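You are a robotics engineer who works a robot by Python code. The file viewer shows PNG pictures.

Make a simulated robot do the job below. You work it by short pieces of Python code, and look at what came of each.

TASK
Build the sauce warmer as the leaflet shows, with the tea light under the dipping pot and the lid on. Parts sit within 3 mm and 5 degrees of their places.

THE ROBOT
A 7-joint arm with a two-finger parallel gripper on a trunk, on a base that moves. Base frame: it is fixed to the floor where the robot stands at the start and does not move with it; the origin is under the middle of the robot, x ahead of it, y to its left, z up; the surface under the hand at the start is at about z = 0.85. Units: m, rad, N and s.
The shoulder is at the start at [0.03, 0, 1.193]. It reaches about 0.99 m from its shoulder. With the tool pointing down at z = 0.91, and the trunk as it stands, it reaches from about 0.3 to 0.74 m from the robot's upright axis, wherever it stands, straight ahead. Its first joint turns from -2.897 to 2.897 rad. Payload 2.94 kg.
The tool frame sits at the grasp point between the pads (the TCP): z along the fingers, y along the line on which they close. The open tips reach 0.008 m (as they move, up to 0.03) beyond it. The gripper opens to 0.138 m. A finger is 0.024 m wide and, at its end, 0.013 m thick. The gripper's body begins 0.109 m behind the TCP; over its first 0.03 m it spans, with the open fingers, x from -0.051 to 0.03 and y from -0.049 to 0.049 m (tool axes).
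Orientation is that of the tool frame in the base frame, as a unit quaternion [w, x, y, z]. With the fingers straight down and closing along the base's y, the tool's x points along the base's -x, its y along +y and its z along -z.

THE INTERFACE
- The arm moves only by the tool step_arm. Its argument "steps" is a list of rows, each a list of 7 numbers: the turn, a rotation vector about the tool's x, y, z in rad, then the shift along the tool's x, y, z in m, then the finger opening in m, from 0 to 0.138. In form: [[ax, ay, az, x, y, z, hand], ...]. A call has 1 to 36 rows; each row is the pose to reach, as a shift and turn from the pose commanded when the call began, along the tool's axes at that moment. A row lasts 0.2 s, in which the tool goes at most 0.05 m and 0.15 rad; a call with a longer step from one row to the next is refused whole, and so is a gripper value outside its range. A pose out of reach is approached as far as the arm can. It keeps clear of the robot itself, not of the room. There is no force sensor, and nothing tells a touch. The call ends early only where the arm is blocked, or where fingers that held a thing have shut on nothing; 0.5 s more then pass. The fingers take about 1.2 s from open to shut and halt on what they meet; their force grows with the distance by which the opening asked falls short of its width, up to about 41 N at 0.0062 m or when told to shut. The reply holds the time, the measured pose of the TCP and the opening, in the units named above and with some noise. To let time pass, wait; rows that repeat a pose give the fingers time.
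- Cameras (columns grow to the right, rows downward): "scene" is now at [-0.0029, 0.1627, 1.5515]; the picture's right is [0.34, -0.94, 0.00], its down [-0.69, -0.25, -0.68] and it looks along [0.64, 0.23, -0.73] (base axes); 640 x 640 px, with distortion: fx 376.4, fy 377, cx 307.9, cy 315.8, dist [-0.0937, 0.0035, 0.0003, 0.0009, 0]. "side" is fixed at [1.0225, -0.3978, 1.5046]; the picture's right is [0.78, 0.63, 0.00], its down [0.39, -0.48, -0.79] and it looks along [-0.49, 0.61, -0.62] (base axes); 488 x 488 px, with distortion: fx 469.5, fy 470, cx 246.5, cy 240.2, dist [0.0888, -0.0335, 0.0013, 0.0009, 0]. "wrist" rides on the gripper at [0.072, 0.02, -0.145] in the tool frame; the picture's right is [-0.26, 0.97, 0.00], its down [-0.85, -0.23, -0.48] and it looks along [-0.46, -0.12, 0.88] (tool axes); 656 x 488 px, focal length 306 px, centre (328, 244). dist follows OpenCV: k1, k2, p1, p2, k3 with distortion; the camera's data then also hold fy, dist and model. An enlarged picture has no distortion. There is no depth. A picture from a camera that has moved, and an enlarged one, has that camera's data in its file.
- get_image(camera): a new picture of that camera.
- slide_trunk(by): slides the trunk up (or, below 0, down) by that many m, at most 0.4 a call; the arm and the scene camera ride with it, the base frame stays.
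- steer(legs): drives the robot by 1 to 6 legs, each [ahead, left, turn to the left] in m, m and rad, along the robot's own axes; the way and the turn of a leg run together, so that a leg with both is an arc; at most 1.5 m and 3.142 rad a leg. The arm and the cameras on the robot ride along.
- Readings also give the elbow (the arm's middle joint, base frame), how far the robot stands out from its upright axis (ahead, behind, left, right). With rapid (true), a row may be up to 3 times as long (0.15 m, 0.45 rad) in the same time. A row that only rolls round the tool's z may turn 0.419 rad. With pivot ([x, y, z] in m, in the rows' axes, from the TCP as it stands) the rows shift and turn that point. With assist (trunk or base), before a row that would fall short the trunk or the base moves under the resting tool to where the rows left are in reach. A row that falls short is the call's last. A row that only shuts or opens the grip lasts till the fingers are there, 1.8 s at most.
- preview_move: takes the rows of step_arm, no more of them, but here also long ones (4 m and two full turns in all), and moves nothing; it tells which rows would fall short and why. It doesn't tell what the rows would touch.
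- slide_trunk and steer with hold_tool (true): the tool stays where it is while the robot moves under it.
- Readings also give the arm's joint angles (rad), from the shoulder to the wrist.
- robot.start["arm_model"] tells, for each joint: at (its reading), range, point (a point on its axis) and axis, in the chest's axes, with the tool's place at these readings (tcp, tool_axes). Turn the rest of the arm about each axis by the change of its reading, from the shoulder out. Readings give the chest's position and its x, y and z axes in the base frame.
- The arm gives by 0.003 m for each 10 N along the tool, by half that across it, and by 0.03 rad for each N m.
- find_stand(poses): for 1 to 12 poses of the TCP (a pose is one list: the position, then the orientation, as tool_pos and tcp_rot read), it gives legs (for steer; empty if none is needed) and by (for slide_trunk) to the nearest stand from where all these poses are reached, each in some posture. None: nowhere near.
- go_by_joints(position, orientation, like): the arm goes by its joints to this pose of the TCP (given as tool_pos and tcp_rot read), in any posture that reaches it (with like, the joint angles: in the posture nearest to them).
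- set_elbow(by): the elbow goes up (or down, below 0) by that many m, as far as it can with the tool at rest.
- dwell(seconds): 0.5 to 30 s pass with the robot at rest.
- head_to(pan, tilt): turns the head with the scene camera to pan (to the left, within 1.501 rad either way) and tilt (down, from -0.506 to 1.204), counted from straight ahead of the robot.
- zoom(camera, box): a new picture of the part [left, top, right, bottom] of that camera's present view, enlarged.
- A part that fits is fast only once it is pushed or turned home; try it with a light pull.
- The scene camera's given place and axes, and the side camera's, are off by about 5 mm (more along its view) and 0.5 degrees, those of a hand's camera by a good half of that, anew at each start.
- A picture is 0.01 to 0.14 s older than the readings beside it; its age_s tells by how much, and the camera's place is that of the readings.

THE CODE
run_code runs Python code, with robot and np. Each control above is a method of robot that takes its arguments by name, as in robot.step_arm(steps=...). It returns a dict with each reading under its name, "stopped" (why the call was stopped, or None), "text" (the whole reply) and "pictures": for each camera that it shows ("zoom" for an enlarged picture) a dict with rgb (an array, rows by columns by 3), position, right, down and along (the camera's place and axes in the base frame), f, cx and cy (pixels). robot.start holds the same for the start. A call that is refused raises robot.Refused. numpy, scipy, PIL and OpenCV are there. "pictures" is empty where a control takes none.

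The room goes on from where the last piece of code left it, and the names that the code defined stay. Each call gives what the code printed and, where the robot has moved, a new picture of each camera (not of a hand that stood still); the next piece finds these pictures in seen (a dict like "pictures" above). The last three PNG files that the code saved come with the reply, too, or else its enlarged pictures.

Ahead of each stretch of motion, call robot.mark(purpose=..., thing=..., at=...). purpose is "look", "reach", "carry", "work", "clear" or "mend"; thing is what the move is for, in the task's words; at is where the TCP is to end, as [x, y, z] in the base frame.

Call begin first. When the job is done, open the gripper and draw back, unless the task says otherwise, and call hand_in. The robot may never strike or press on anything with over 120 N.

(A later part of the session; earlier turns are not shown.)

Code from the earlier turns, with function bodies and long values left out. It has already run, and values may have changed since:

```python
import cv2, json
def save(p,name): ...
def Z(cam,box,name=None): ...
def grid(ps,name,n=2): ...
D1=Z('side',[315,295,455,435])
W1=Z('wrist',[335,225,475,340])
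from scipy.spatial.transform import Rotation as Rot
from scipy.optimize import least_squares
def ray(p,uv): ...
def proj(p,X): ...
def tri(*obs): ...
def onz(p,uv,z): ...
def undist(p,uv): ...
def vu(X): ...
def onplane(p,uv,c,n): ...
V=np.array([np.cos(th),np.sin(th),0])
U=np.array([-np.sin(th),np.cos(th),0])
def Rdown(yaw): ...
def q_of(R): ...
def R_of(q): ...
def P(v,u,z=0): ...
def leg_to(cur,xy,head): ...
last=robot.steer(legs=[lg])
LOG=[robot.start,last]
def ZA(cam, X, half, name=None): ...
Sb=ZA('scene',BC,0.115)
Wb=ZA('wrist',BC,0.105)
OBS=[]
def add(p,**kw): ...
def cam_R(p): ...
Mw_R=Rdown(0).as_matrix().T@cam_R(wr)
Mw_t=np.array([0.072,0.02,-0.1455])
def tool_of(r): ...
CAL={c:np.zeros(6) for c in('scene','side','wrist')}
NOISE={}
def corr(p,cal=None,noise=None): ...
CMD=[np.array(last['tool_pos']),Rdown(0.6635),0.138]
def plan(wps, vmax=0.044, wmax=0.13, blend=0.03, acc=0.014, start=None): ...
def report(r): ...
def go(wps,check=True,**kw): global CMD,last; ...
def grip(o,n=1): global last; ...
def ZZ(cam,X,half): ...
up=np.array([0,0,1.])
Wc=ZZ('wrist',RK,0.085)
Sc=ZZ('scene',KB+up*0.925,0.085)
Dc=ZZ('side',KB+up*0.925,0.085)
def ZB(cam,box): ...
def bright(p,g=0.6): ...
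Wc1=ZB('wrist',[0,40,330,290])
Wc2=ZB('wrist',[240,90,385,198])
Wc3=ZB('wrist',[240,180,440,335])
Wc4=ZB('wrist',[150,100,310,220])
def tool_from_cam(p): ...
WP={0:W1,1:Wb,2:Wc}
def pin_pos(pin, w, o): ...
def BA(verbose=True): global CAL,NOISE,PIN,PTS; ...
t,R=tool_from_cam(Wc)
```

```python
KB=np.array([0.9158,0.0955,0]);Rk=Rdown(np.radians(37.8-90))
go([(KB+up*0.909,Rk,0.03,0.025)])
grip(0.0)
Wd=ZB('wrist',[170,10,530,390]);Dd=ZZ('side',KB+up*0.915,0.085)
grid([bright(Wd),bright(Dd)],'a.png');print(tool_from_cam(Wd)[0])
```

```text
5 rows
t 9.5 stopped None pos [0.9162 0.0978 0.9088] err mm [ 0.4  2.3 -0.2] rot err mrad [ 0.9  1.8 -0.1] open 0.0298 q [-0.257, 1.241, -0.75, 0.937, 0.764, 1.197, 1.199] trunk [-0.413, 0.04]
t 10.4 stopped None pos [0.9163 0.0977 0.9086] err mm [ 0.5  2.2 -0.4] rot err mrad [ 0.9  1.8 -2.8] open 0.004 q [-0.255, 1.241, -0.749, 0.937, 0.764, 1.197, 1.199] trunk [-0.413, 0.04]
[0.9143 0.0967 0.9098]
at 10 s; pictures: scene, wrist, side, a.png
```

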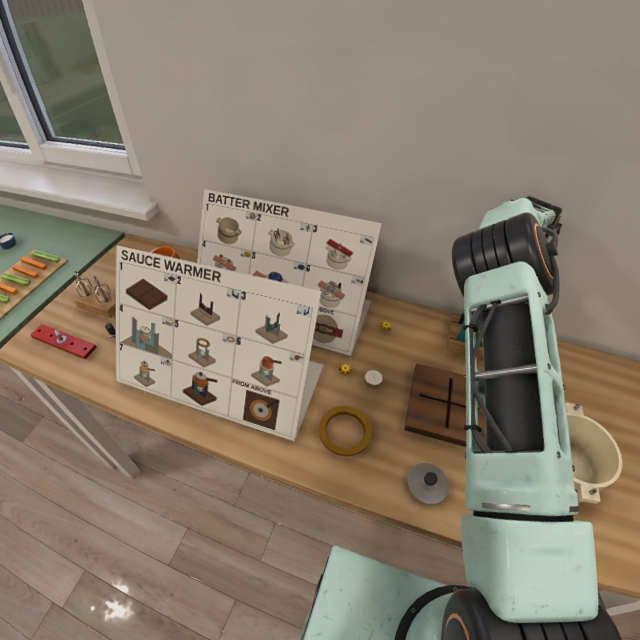

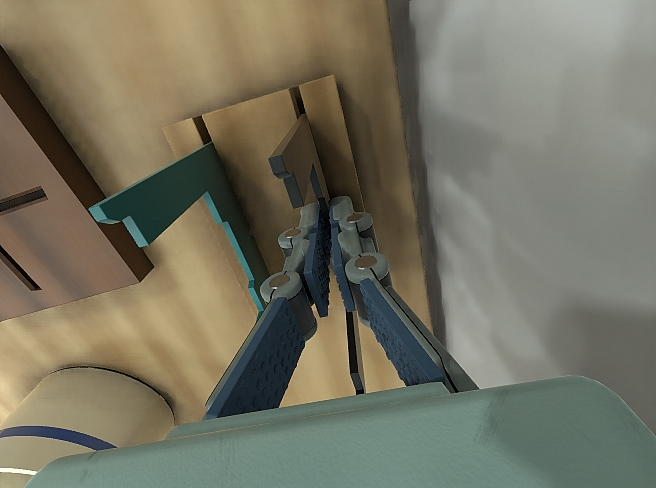

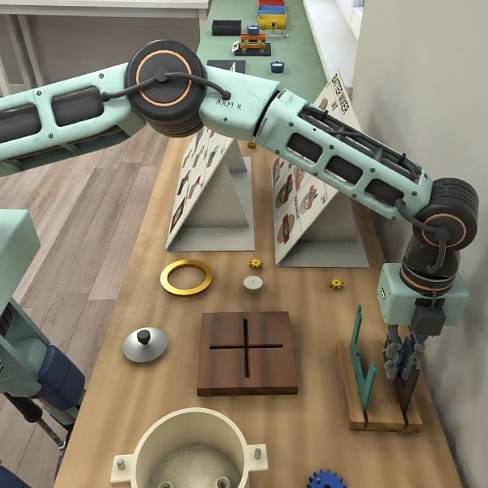

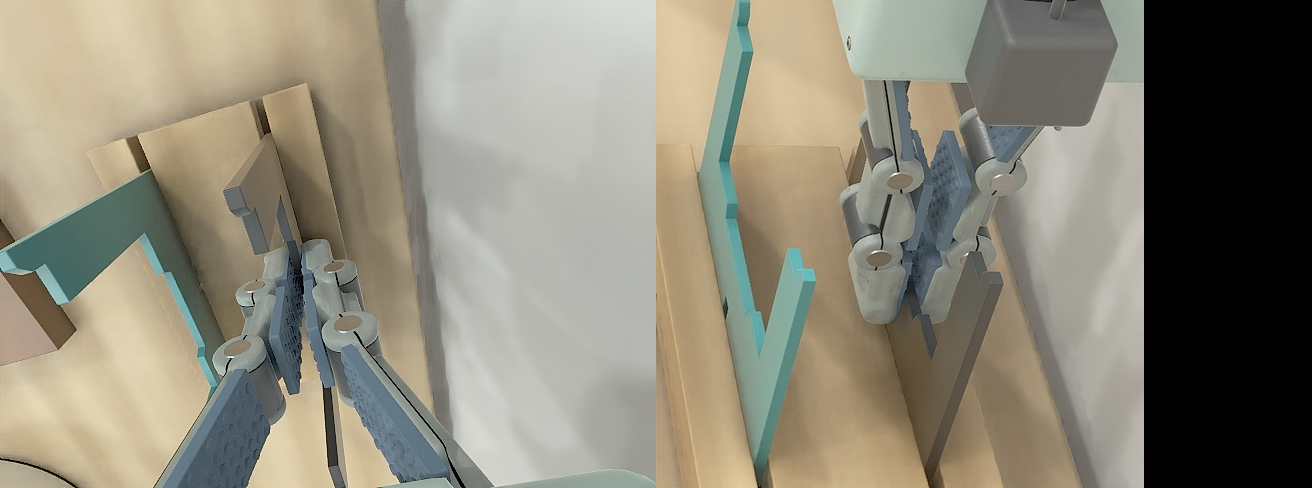

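```python
Wd2=ZB('wrist',[240,110,385,218]);Wd3=ZB('wrist',[280,300,425,408]);Wd4=ZB('wrist',[60,110,300,290])
BC=np.mean([PTS[k] for k in('FL','BL','BR','FR')],0);print(BC)
B0=BC*[1,1,0];Rb=Rdown(np.radians(40-90))
robot.mark(purpose='carry',thing='black plate',at=(B0+up*0.915).tolist())
go([(KB+up*0.935,Rk,0,0.02),(KB+up*1.052,Rk,0),(B0+V*0.05+up*1.052,Rb,0),(B0+up*0.99,Rb,0),(B0+up*0.94,Rb,0,0.025)],blend=0.025)
We=ZB('wrist',[130,30,530,400]);De=ZZ('side',BC+up*0.02,0.1);Se=ZZ('scene',BC+up*0.02,0.11)
grid([bright(We),bright(De),bright(Se)],'a.png');print(tool_from_cam(We)[0])
```

```text
[ 0.6983 -0.0001  0.8756]
15 rows
t 13.8 stopped None pos [0.6966 0.0021 0.9397] err mm [-1.7  2.2 -0.3] rot err mrad [ 0.  0. -1.] open 0.004 q [-0.695, 0.689, -0.787, 2.03, 0.74, 0.731, 0.976] trunk [-0.413, 0.04]
[0.6964 0.0017 0.9407]
at 14 s; pictures: scene, wrist, side, a.png
```

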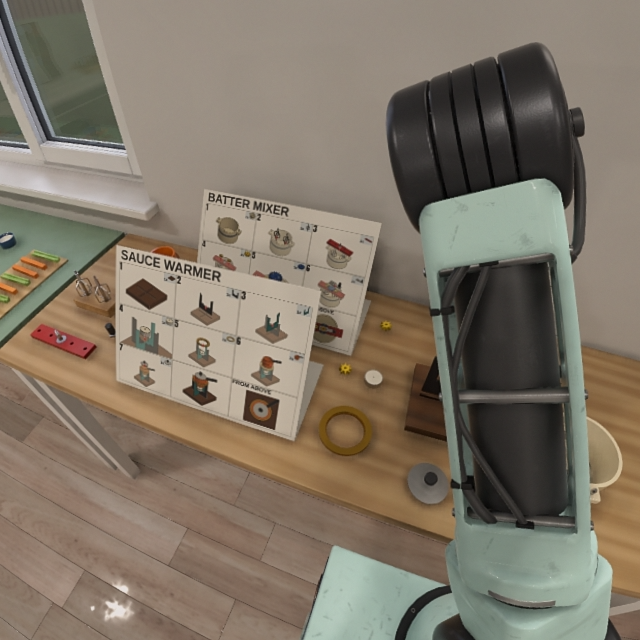

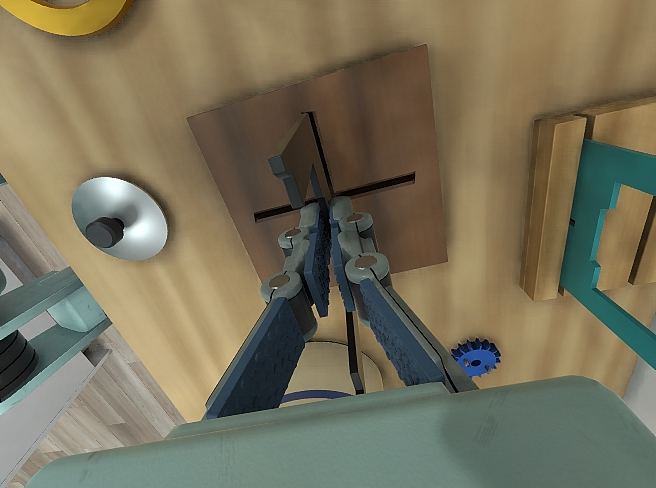

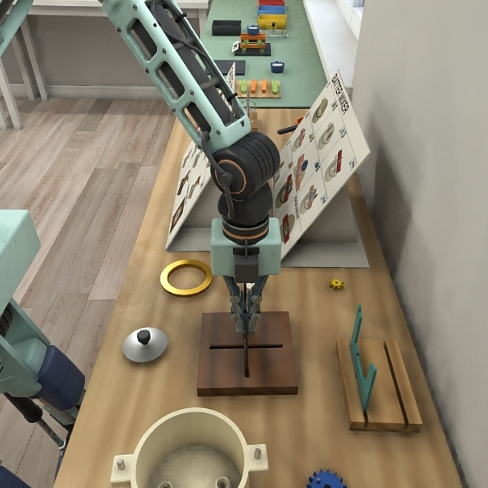

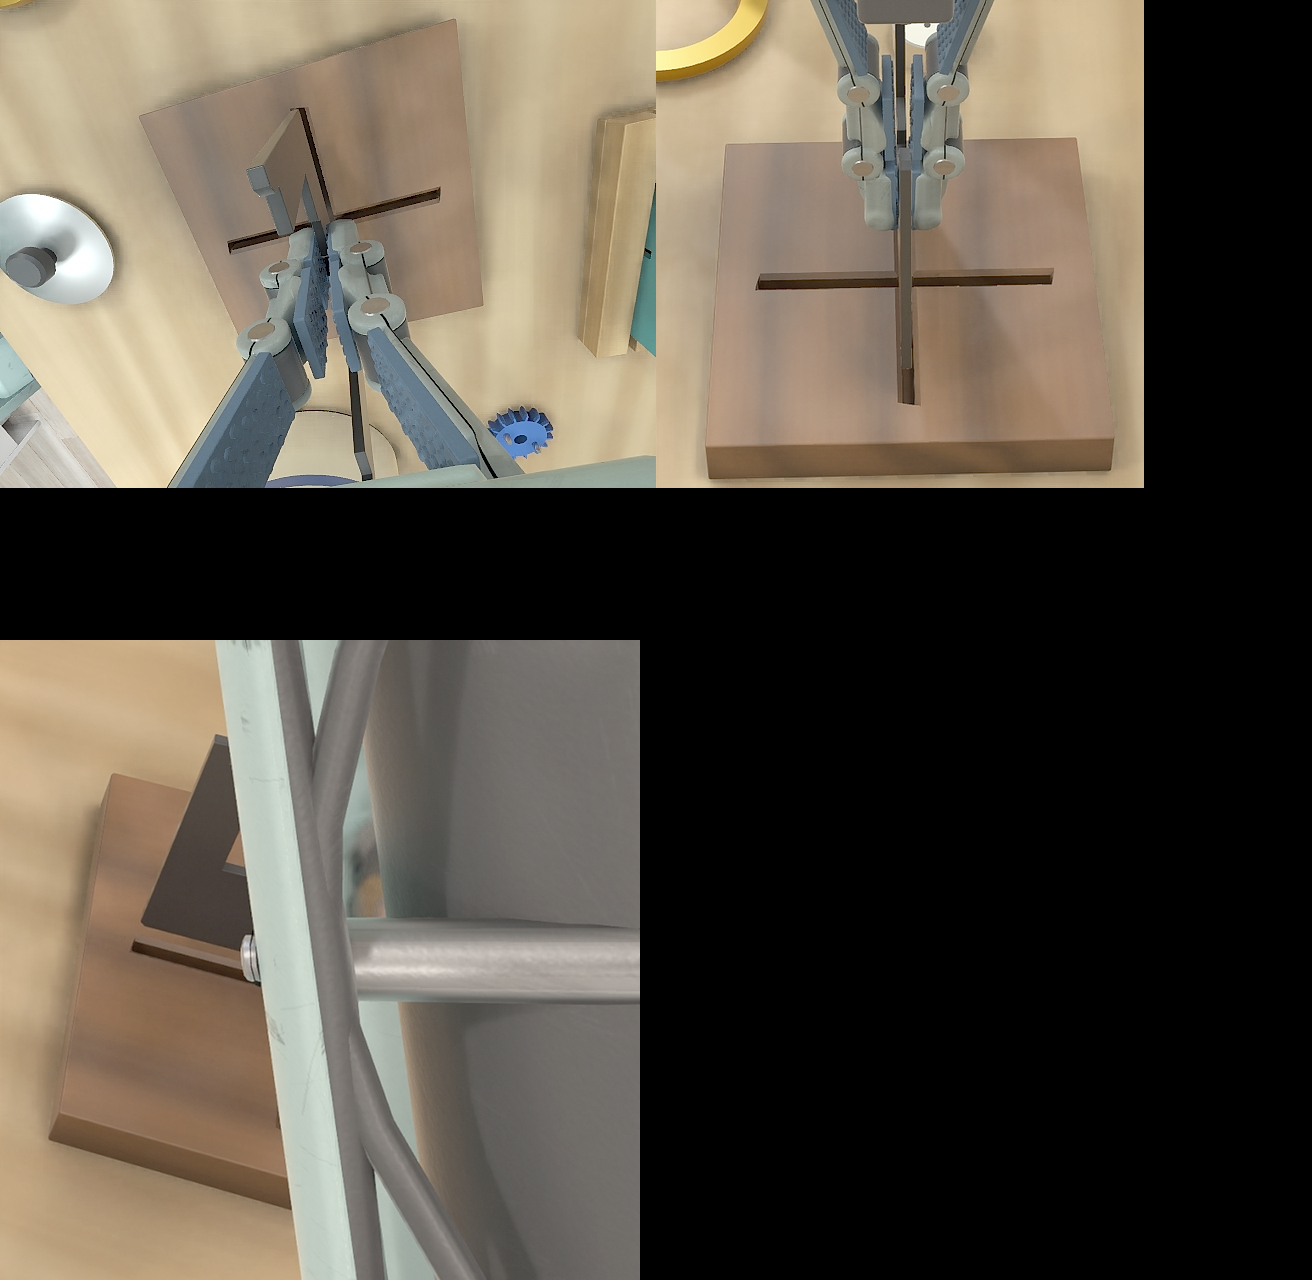

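```python
Vb=np.array([np.cos(np.radians(40)),np.sin(np.radians(40)),0]);Ub=np.cross(up,Vb)
E1=ZB('wrist',[255,95,365,177]);E2=ZZ('scene',BC+Ub*0.055+up*0.01,0.04);E3=ZZ('side',BC-Ub*0.058+up*0.005,0.03);E4=ZB('wrist',[175,35,465,275])
grid([bright(E1,0.5),bright(E2,0.5),bright(E3,0.5),bright(E4,0.5)],'a.png')
```

```text
at 14 s; pictures: a.png
```

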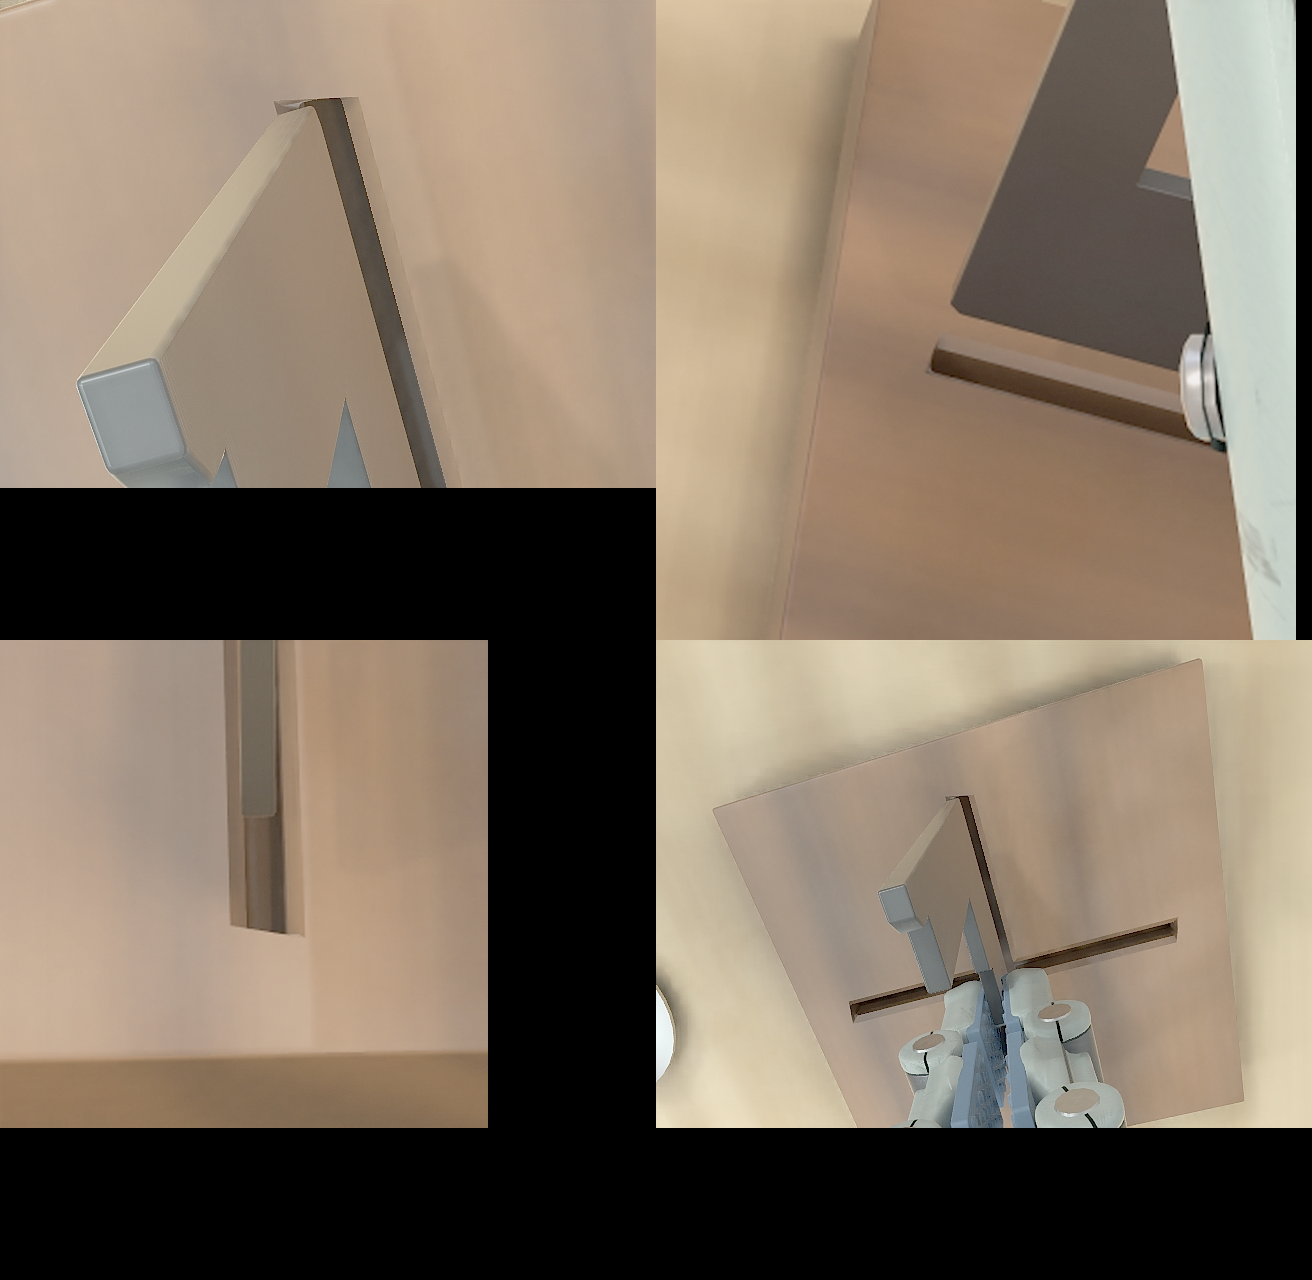

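```python
add(E4,FL=(56,168),BL=(546,18),BR=(589,461));add(Se,FL=(59,472),BL=(112,133),FLb=(48,499));add(De,FL=(70,143),BL=(421,137),BR=(458,437),FR=(49,446))
BA(False)
BC=np.mean([PTS[k] for k in('FL','BL','BR','FR')],0);d=PTS['BL']-PTS['FL']+PTS['BR']-PTS['FR'];d2=PTS['FL']-PTS['FR']+PTS['BL']-PTS['BR']
print(BC,np.degrees(np.arctan2(d[1],d[0])),np.degrees(np.arctan2(d2[1],d2[0])),np.linalg.norm(d)/2,np.linalg.norm(d2)/2)
def loc(X): return np.round(np.array([(X-BC)@Vb,(X-BC)@Ub,(X-BC)[2]])*1000,1)
for p,uvs in ((E1,[(274,101),(359,97)]),(E3,[(230,285),(305,296)]),(E4,[(522,278),(521,299),(193,362),(195,382)])):
    print('groove',[loc(onz(corr(p),uv,BC[2])) for uv in uvs])
X,e=tri((corr(E1),(276,114)),(corr(E2),(295,305)));print('front bottom L',loc(X),e);zb=X[2]
print('back bottom L',loc(onz(corr(E1),(312,107),zb)))
print('R bottom',[loc(onz(corr(E3),uv,zb-0.0005)) for uv in((243,176),(276,176))])
print('scene pts',[loc(onplane(corr(E2),uv,X,Vb)) for uv in((305,315),(481,186),(418,5),(520,368))])
ztop=0.9745+0.031
print('top',[loc(onz(corr(E1),uv,ztop)) for uv in((77,377),(159,358))])
print('tool',loc(tool_from_cam(corr(E1,{'wrist':np.zeros(6)}))[0]))
```

```text
scene [ 2.8846  3.1103  3.8714  4.7323 -3.4932 -2.9985] +- [1.  1.7 2.  1.2 1.3 1.5]
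side [-0.9671  0.1438  4.993  -0.0969 -0.7709  2.6786] +- [1.7 2.  1.6 1.9 2.2 1.1]
wrist [-1.4637  0.6612 -3.8039 -3.4145 -1.1624 -2.9688] +- [0.2 1.1 2.  1.2 1.2 1. ]
pin [ 0.0131  0.0838 -0.0737  0.0829 -0.0338  0.0308  0.0761]
big scene 0 tiL [-2.541   0.2285]
{('scene', 0): [0.3, -0.3, 0.1, -0.5, 0.1, 0.0], ('scene', 1): [-0.3, -0.0, -0.1, 0.5, -0.1, 0.1], ('scene', 5): [-0.1, 0.0, -0.0, 0.1, 0.2, 0.1], ('wrist', 0): [-0.1, 0.4, -0.2, 0.1, -0.1, -0.5], ('wrist', 1): [-0.0, 0.0, 0.6, 0.1, 0.7, -0.2], ('wrist', 2): [0.4, 0.3, 0.2, -0.3, -0.1, 0.5], ('wrist', 5): [-0.2, -0.5, -0.4, -0.3, 0.3, 0.2]}
[0.6986 0.0001 0.8761] 39.97493755424906 130.0489704935976 0.15513417670466928 0.1549446265611706
groove [array([-4.7, 61.5,  0. ]), array([ 4.2, 59.5,  0. ])]
groove [array([ -4.2, -59.8,  -0. ]), array([  4.7, -61.5,   0. ])]
groove [array([61.3,  3.6,  0. ]), array([60. , -3.8,  0. ]), array([-60.4,   3.8,   0. ]), array([-62.8,  -4. ,   0. ])]
front bottom L [-2.9 61.5 19. ] [0.1584 0.1584]
back bottom L [ 0.7 61.3 19. ]
R bottom [array([ -2.5, -57.9,  18.5]), array([  1.4, -58. ,  18.5])]
scene pts [array([-2.9, 59.3, 17. ]), array([-2.9, 42.5, 62.5]), array([ -2.9,  61.4, 102. ]), array([-2.9, 25.5, 18. ])]
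top [array([ -3.1,  61.5, 129.4]), array([  0.8,  61.3, 129.4])]
tool [-1.2  2.3 64.2]
at 14 s; pictures: none, as the robot has not moved
```

```python
E5=ZZ('wrist',BC-Vb*0.052,0.022);E6=ZZ('wrist',BC+Vb*0.052,0.022)
def st(p,lo=0,hi=110): return np.clip((p['rgb'].astype(float)-lo)/(hi-lo)*255,0,255).astype(np.uint8)
def draw(p,segs,img=None,col=(0,255,0)):
    im=np.ascontiguousarray(bright(p) if img is None else img);q=corr(p)
    for s in segs:
        uv=proj(q,np.array(s));cv2.polylines(im,[np.round(uv*16).astype(np.int32)],False,col,1,cv2.LINE_AA,4)
    return im
def L(v,u,z): return BC+(Vb*v+Ub*u+up*z)/1000
grid([draw(E5,[[L(-60.6,4,-d),L(-60.6,7,-d)] for d in(0,5,10,15)],st(E5)),draw(E6,[[L(60.6,4,-d),L(60.6,7,-d)] for d in(0,5,10,15)],st(E6)),draw(Wc1,[[L(66,-2.4,-d),L(75,-2.4,-d)] for d in(0,5,10,15)],st(Wc1,0,150))],'a.png')
```

```text
at 14 s; pictures: a.png
```

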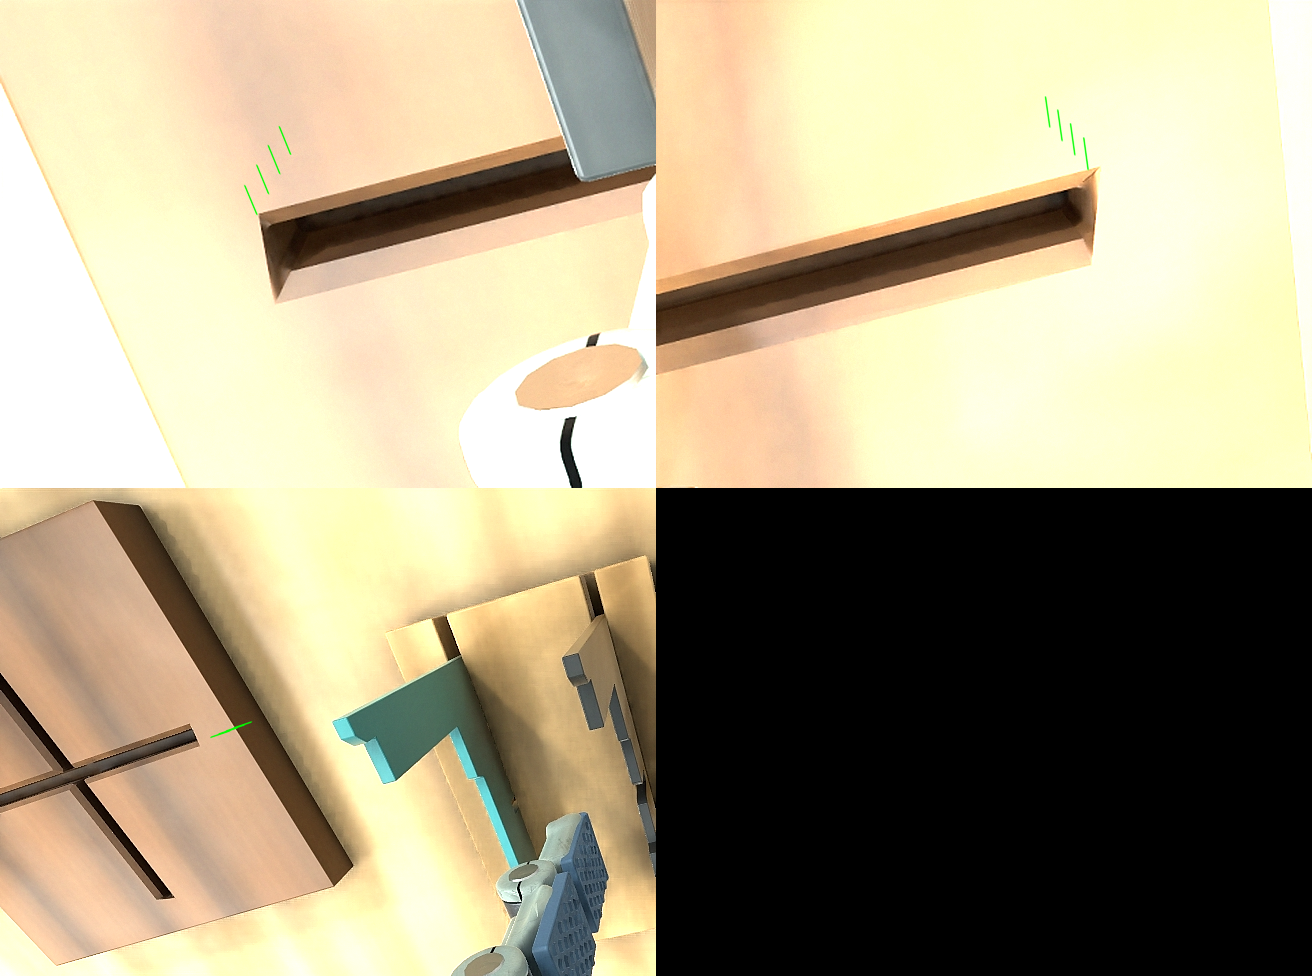

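```python
p1=CMD[0]+Vb*0.0008-Ub*0.00175
go([(p1-up*0.010,Rb,0,0.01),(p1-up*0.0285,Rb,0,0.006)],blend=0.004)
F1=ZB('wrist',[175,35,465,275]);F2=ZZ('scene',BC+Ub*0.055+up*0.01,0.04);F3=ZZ('side',BC+up*0.02,0.1);F4=ZB('wrist',[255,95,365,177])
grid([bright(F1,0.5),bright(F2,0.5),bright(F3,0.5),bright(F4,0.5)],'a.png');print(loc(tool_from_cam(F1)[0]))
```

```text
5 rows
t 15.2 stopped None pos [0.7007 0.     0.9117] err mm [0.6 1.  0.2] rot err mrad [ 0.  0. -1.] open 0.004 q [-0.653, 0.75, -0.742, 2.026, 0.813, 0.686, 0.913] trunk [-0.413, 0.04]
[ 0.7  0.6 35.3]
at 15 s; pictures: scene, wrist, side, a.png
```

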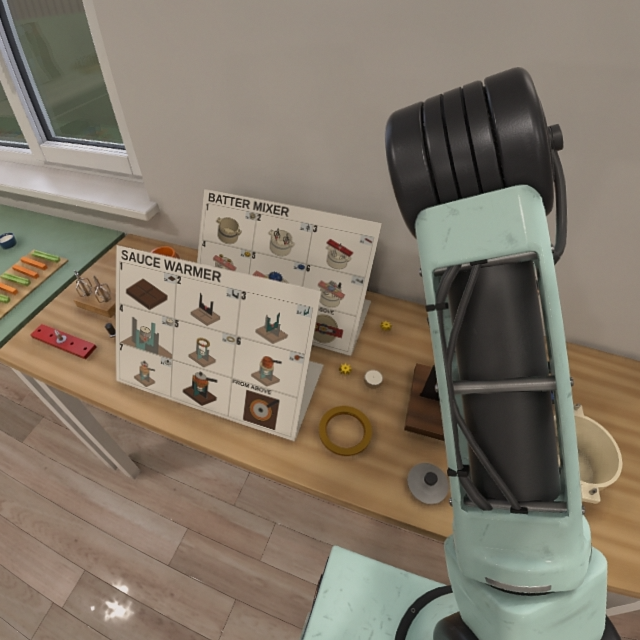

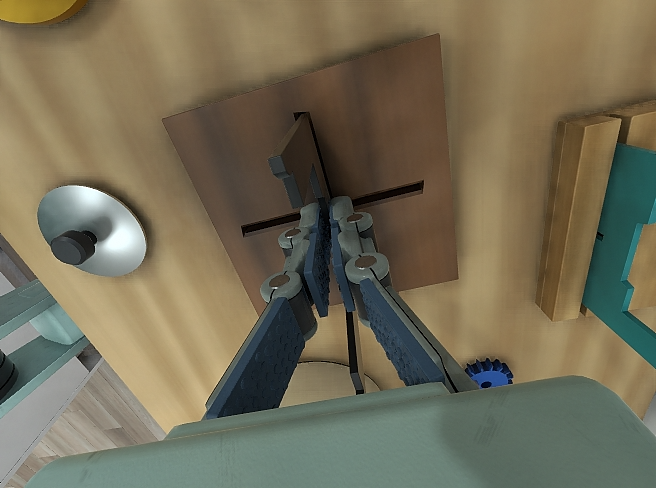

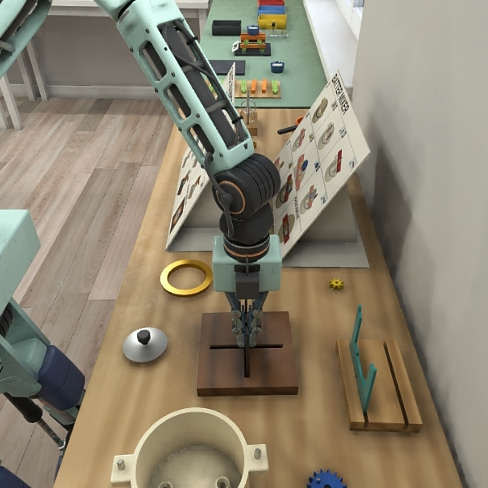

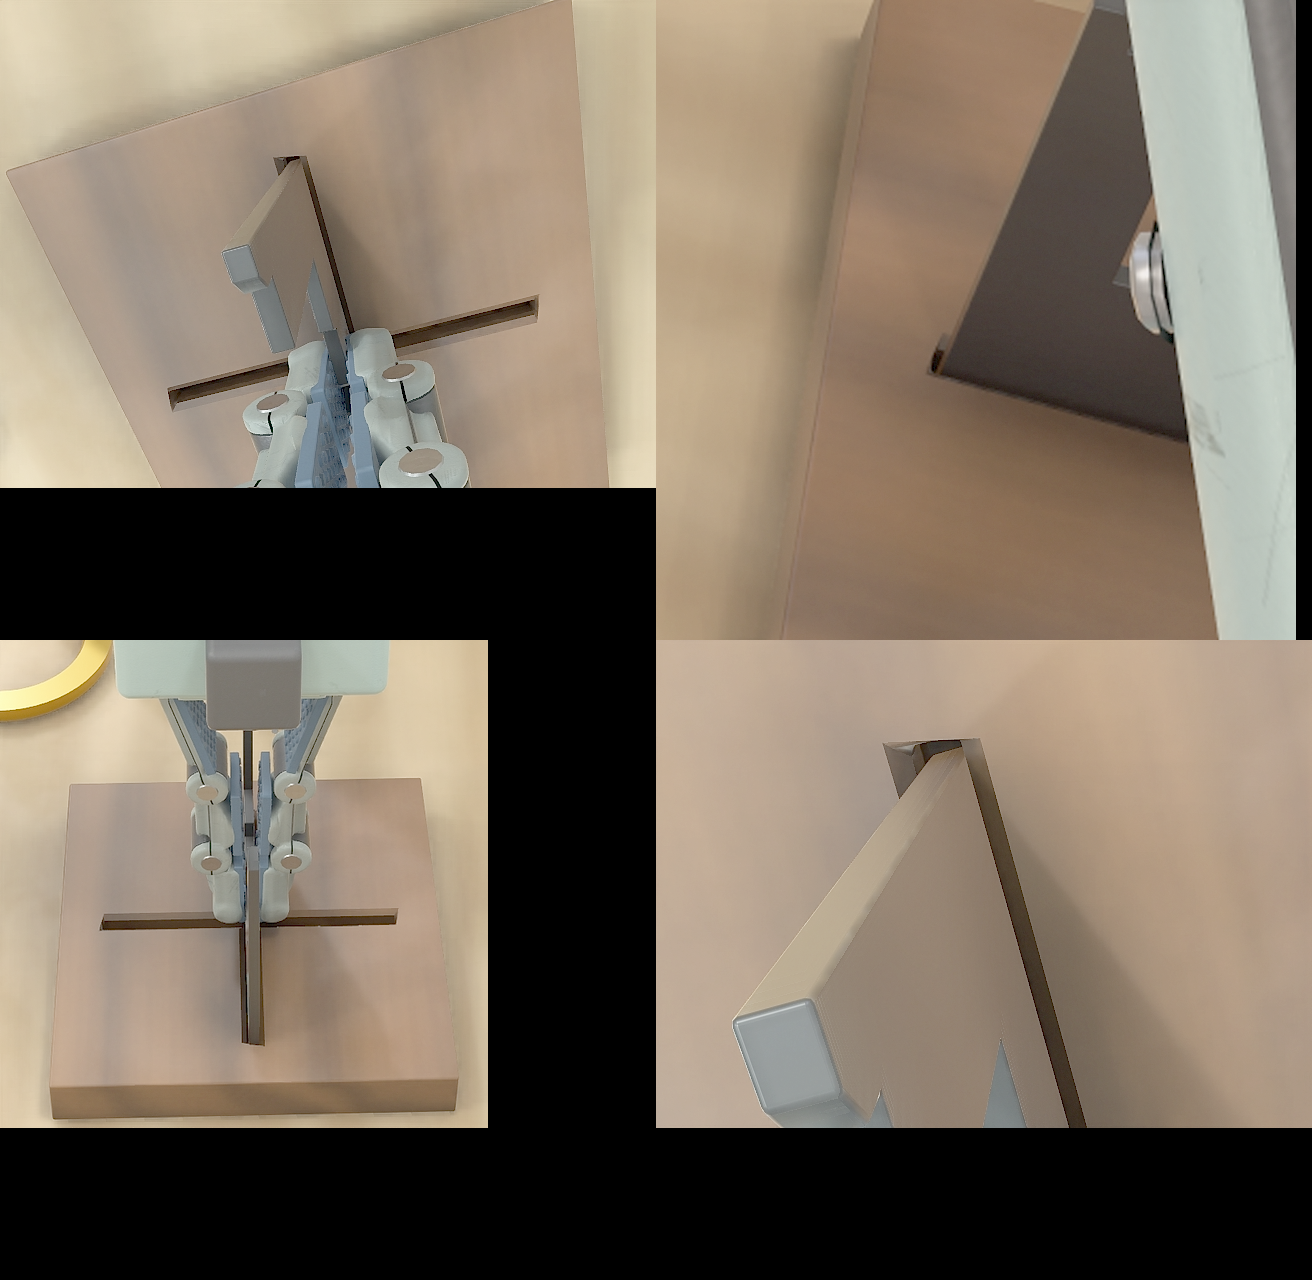

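```python
def shift(a,b,box):
    x0,y0,x1,y1=box;A=cv2.cvtColor(a['rgb'],cv2.COLOR_RGB2GRAY);Bm=cv2.cvtColor(b['rgb'],cv2.COLOR_RGB2GRAY)
    m=cv2.matchTemplate(Bm,A[y0:y1,x0:x1],cv2.TM_CCOEFF_NORMED);_,s,_,(x,y)=cv2.minMaxLoc(m)
    f=lambda l,c,r:0.5*(l-r)/(l-2*c+r)
    dx=f(*m[y,x-1:x+2]) if 0<x<m.shape[1]-1 else 0;dy=f(*m[y-1:y+2,x]) if 0<y<m.shape[0]-1 else 0
    return np.array([x+dx-x0,y+dy-y0,s])
robot.mark(purpose='work',thing='black plate',at=(CMD[0]-up*0.0035).tolist())
go([(CMD[0]-up*0.0035-Vb*0.0003,Rb,0,0.003)])
F1b=ZB('wrist',[175,35,465,275]);F2b=ZZ('scene',BC+Ub*0.055+up*0.01,0.04);F3b=ZZ('side',BC+up*0.02,0.1);F4b=ZB('wrist',[255,95,365,177])
print('side pins',shift(F3,F3b,(190,130,310,240)),'px per mm',proj(F3,L(0,0,60))-proj(F3,L(0,0,61)))
print('plate in hand',shift(F4,F4b,(70,350,200,480)),'groove end',shift(F1,F1b,(150,370,210,420)),shift(F1,F1b,(500,285,560,330)))
```

```text
2 rows
t 15.8 stopped None pos [0.7008 0.     0.9112] err mm [0.9 1.2 3.2] rot err mrad [ 0.  0. -1.] open 0.004 q [-0.649, 0.754, -0.74, 2.025, 0.815, 0.686, 0.911] trunk [-0.413, 0.04]
side pins [0.1317 1.1349 0.9626] px per mm [[0.005  1.7249]]
plate in hand [5.0485 0.1809 0.982 ] groove end [-0.9105  0.8281  0.9847] [-0.1715  0.656   0.9815]
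at 16 s; pictures: scene, wrist, side, 113_zoom.png, 115_zoom.png, 116_zoom.png
```

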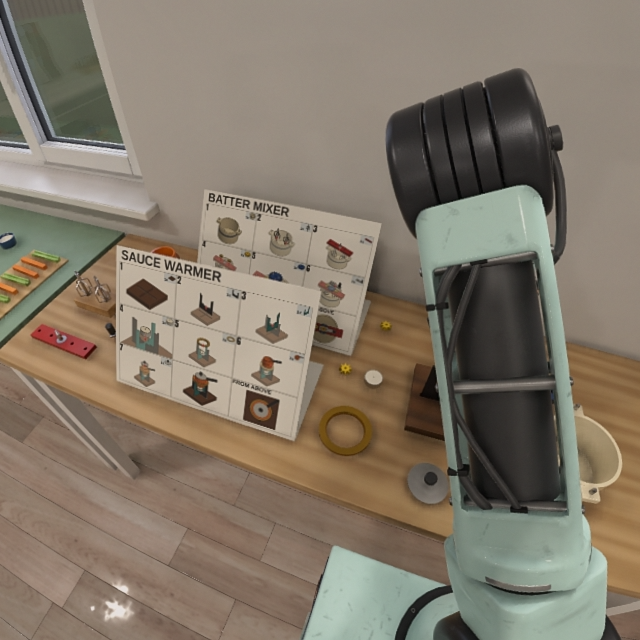

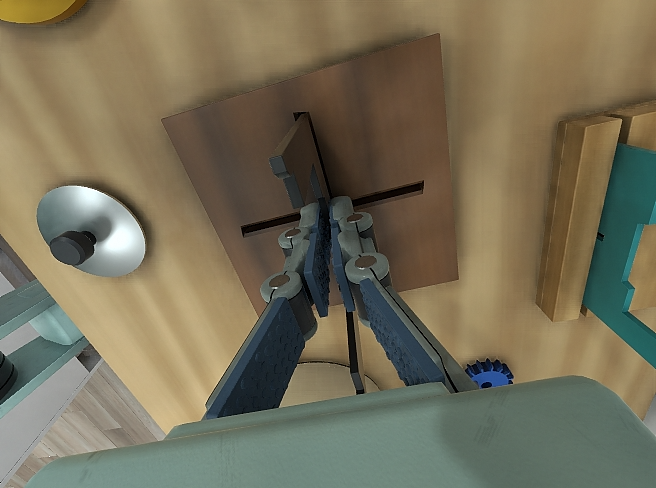

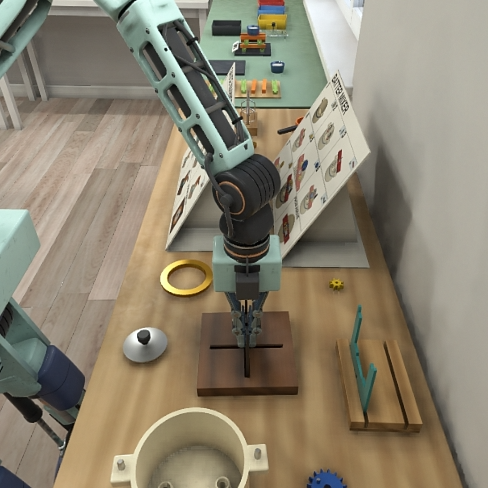

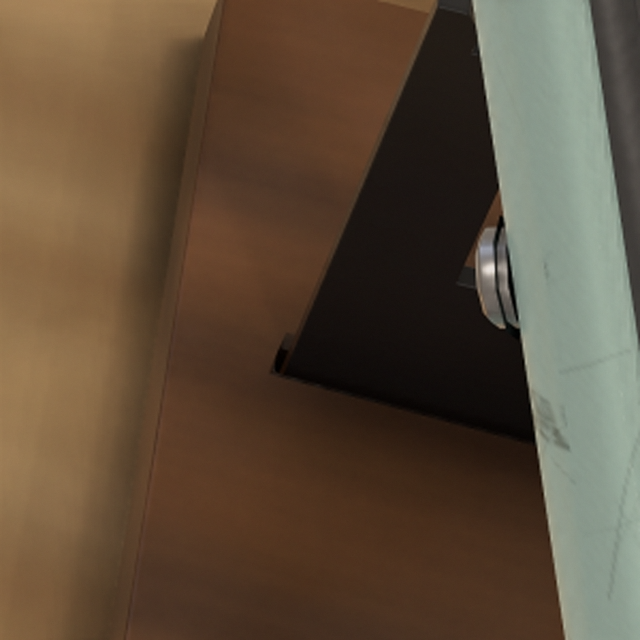

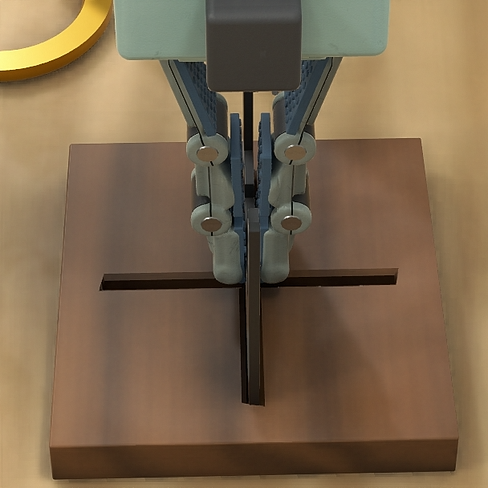

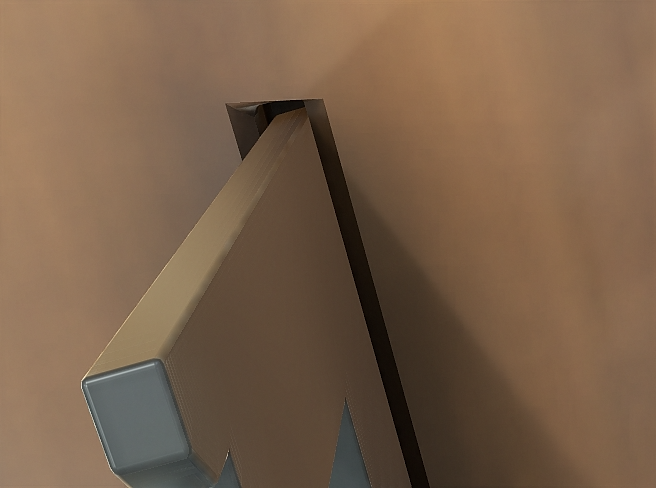

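```python
CMD[0]=CMD[0]+np.array([-0.0014,0.0014,0.0003])
zseat=CMD[0][2]+0.0029;print('seat z',zseat)
KT=((PTS['tpL']+PTS['tpR'])/2+V*0.002)*[1,1,0];GT=KT-U*0.0215;print(KT)
robot.mark(purpose='clear',thing='black plate',at=(CMD[0]+up*0.1).tolist())
c=CMD[0]*[1,1,0]
go([(CMD[0]+up*0.003,Rb,0.028)])
robot.mark(purpose='reach',thing='teal plate',at=(GT+up*0.9093).tolist())
go([(c+up*1.0,Rb,0.028),((c+GT)/2+up*1.03,Rk,0.028),(GT+up*1.01,Rk,0.028),(GT+up*0.95,Rk,0.028,0.03)])
H1=ZB('wrist',[170,10,530,390]);H2=ZZ('side',KT+up*0.925,0.085);H3=ZZ('side',BC+up*0.03,0.1);H4=ZZ('scene',BC+up*0.04,0.11)
grid([bright(H1),bright(H2),bright(H3),bright(H4)],'a.png');print(tool_from_cam(H1)[0]-CMD[0])
```

```text
seat z 0.9112
[0.871  0.0614 0.    ]
2 rows
t 16.5 stopped None pos [ 0.6996 -0.0001  0.9111] err mm [ 1.1 -0.3 -0.2] rot err mrad [ 0.  0. -1.] open 0.0281 q [-0.649, 0.752, -0.74, 2.026, 0.815, 0.686, 0.911] trunk [-0.413, 0.04]
11 rows
t 19.2 stopped None pos [0.8868 0.0436 0.9509] err mm [ 2.5 -0.9  0.9] rot err mrad [-2.7 -0.9  1.7] open 0.0281 q [-0.333, 1.038, -0.782, 1.283, 0.742, 1.114, 1.056] trunk [-0.413, 0.04]
[ 0.0008 -0.001   0.0006]
at 19 s; pictures: scene, wrist, side, a.png
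```

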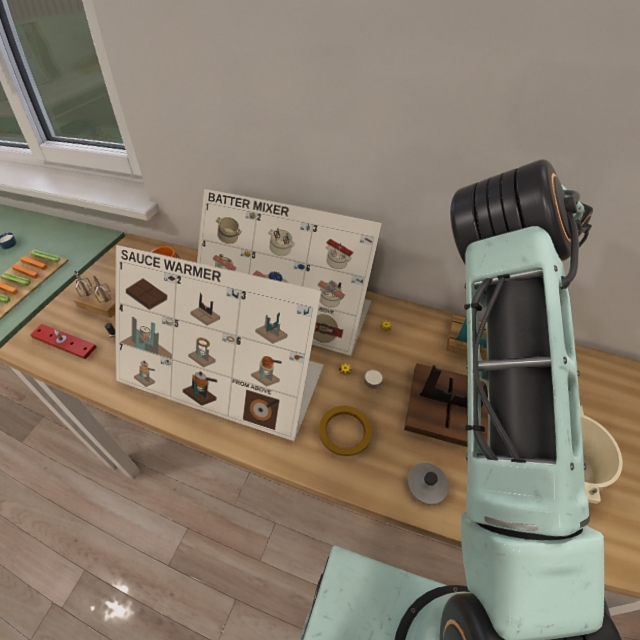

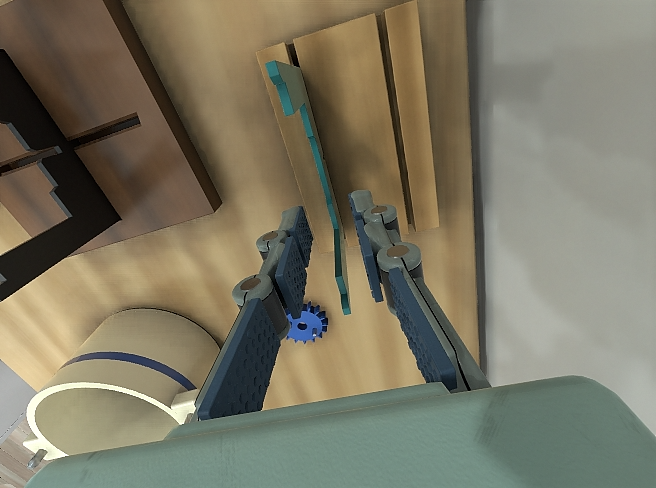

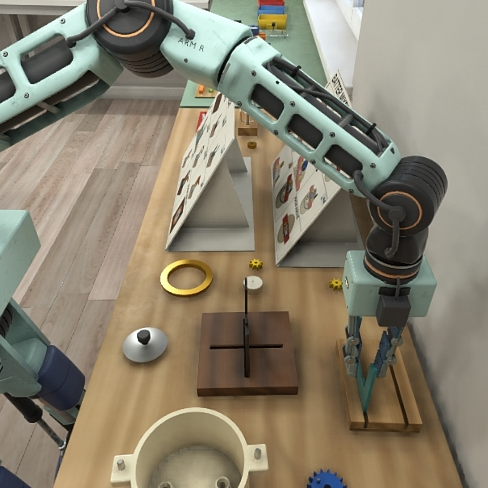

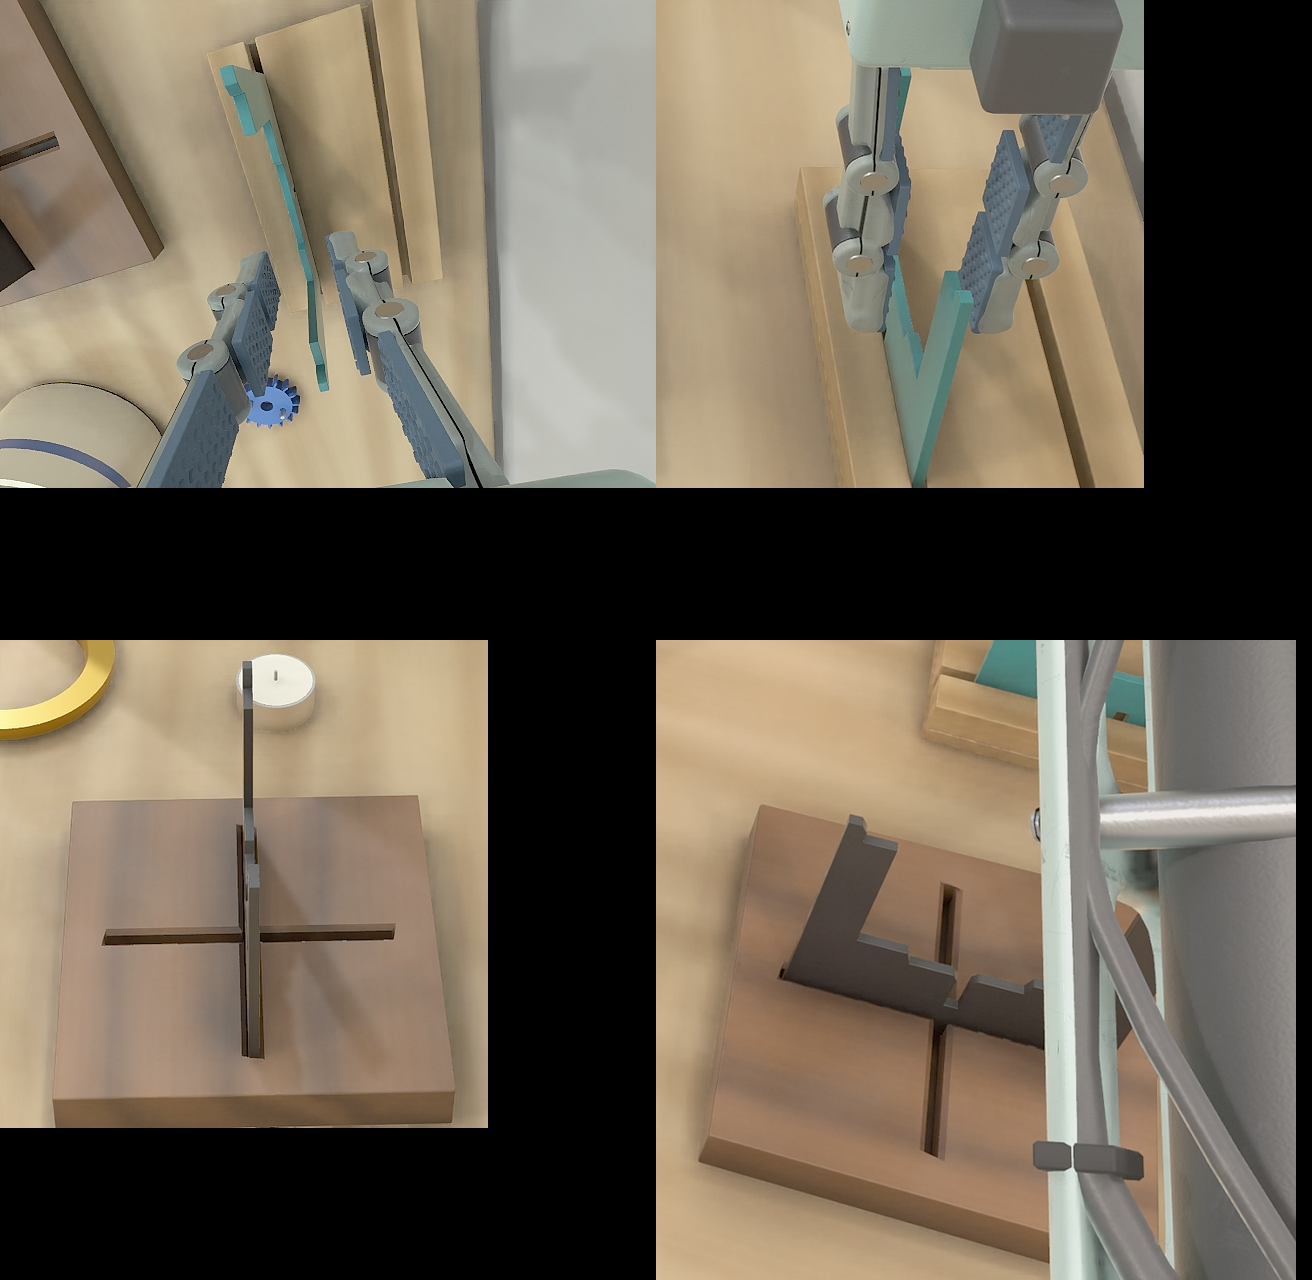

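```python
t,R=tool_from_cam(H1)
a=[R.inv().apply(onz(corr(H1),uv,0.9748)-t) for uv in((229,72),(323,386))];m=np.mean(a,0);print(a,m)
assert abs(m[1])<0.003 and abs(m[0]-0.0215)<0.003
g=(CMD[0]+Rk.apply([m[0]-0.0215,m[1],0]))*[1,1,0]
go([(g+up*0.9093,Rk,0.028,0.025)])
grip(0.0)
H5=ZB('wrist',[170,10,530,390]);H6=ZZ('side',KT+up*0.925,0.085)
grid([bright(H5),bright(H6)],'a.png');print(tool_from_cam(H5)[0]-CMD[0])
```

```text
[array([ 0.082 ,  0.0008, -0.0242]), array([-0.0334, -0.0003, -0.0242])] [ 0.0243  0.0002 -0.0242]
4 rows
t 20.3 stopped None pos [0.8836 0.0472 0.9092] err mm [ 0.9  0.4 -0.1] rot err mrad [-2.7 -0.9  1.7] open 0.0281 q [-0.323, 1.096, -0.744, 1.286, 0.766, 1.045, 1.049] trunk [-0.413, 0.04]
t 21.3 stopped None pos [0.8837 0.0472 0.9094] err mm [1.  0.4 0.1] rot err mrad [0.  0.  1.7] open 0.0039 q [-0.321, 1.096, -0.742, 1.286, 0.768, 1.045, 1.049] trunk [-0.413, 0.04]
[ 0.0002 -0.0001  0.    ]
at 21 s; pictures: scene, wrist, side, a.png
```

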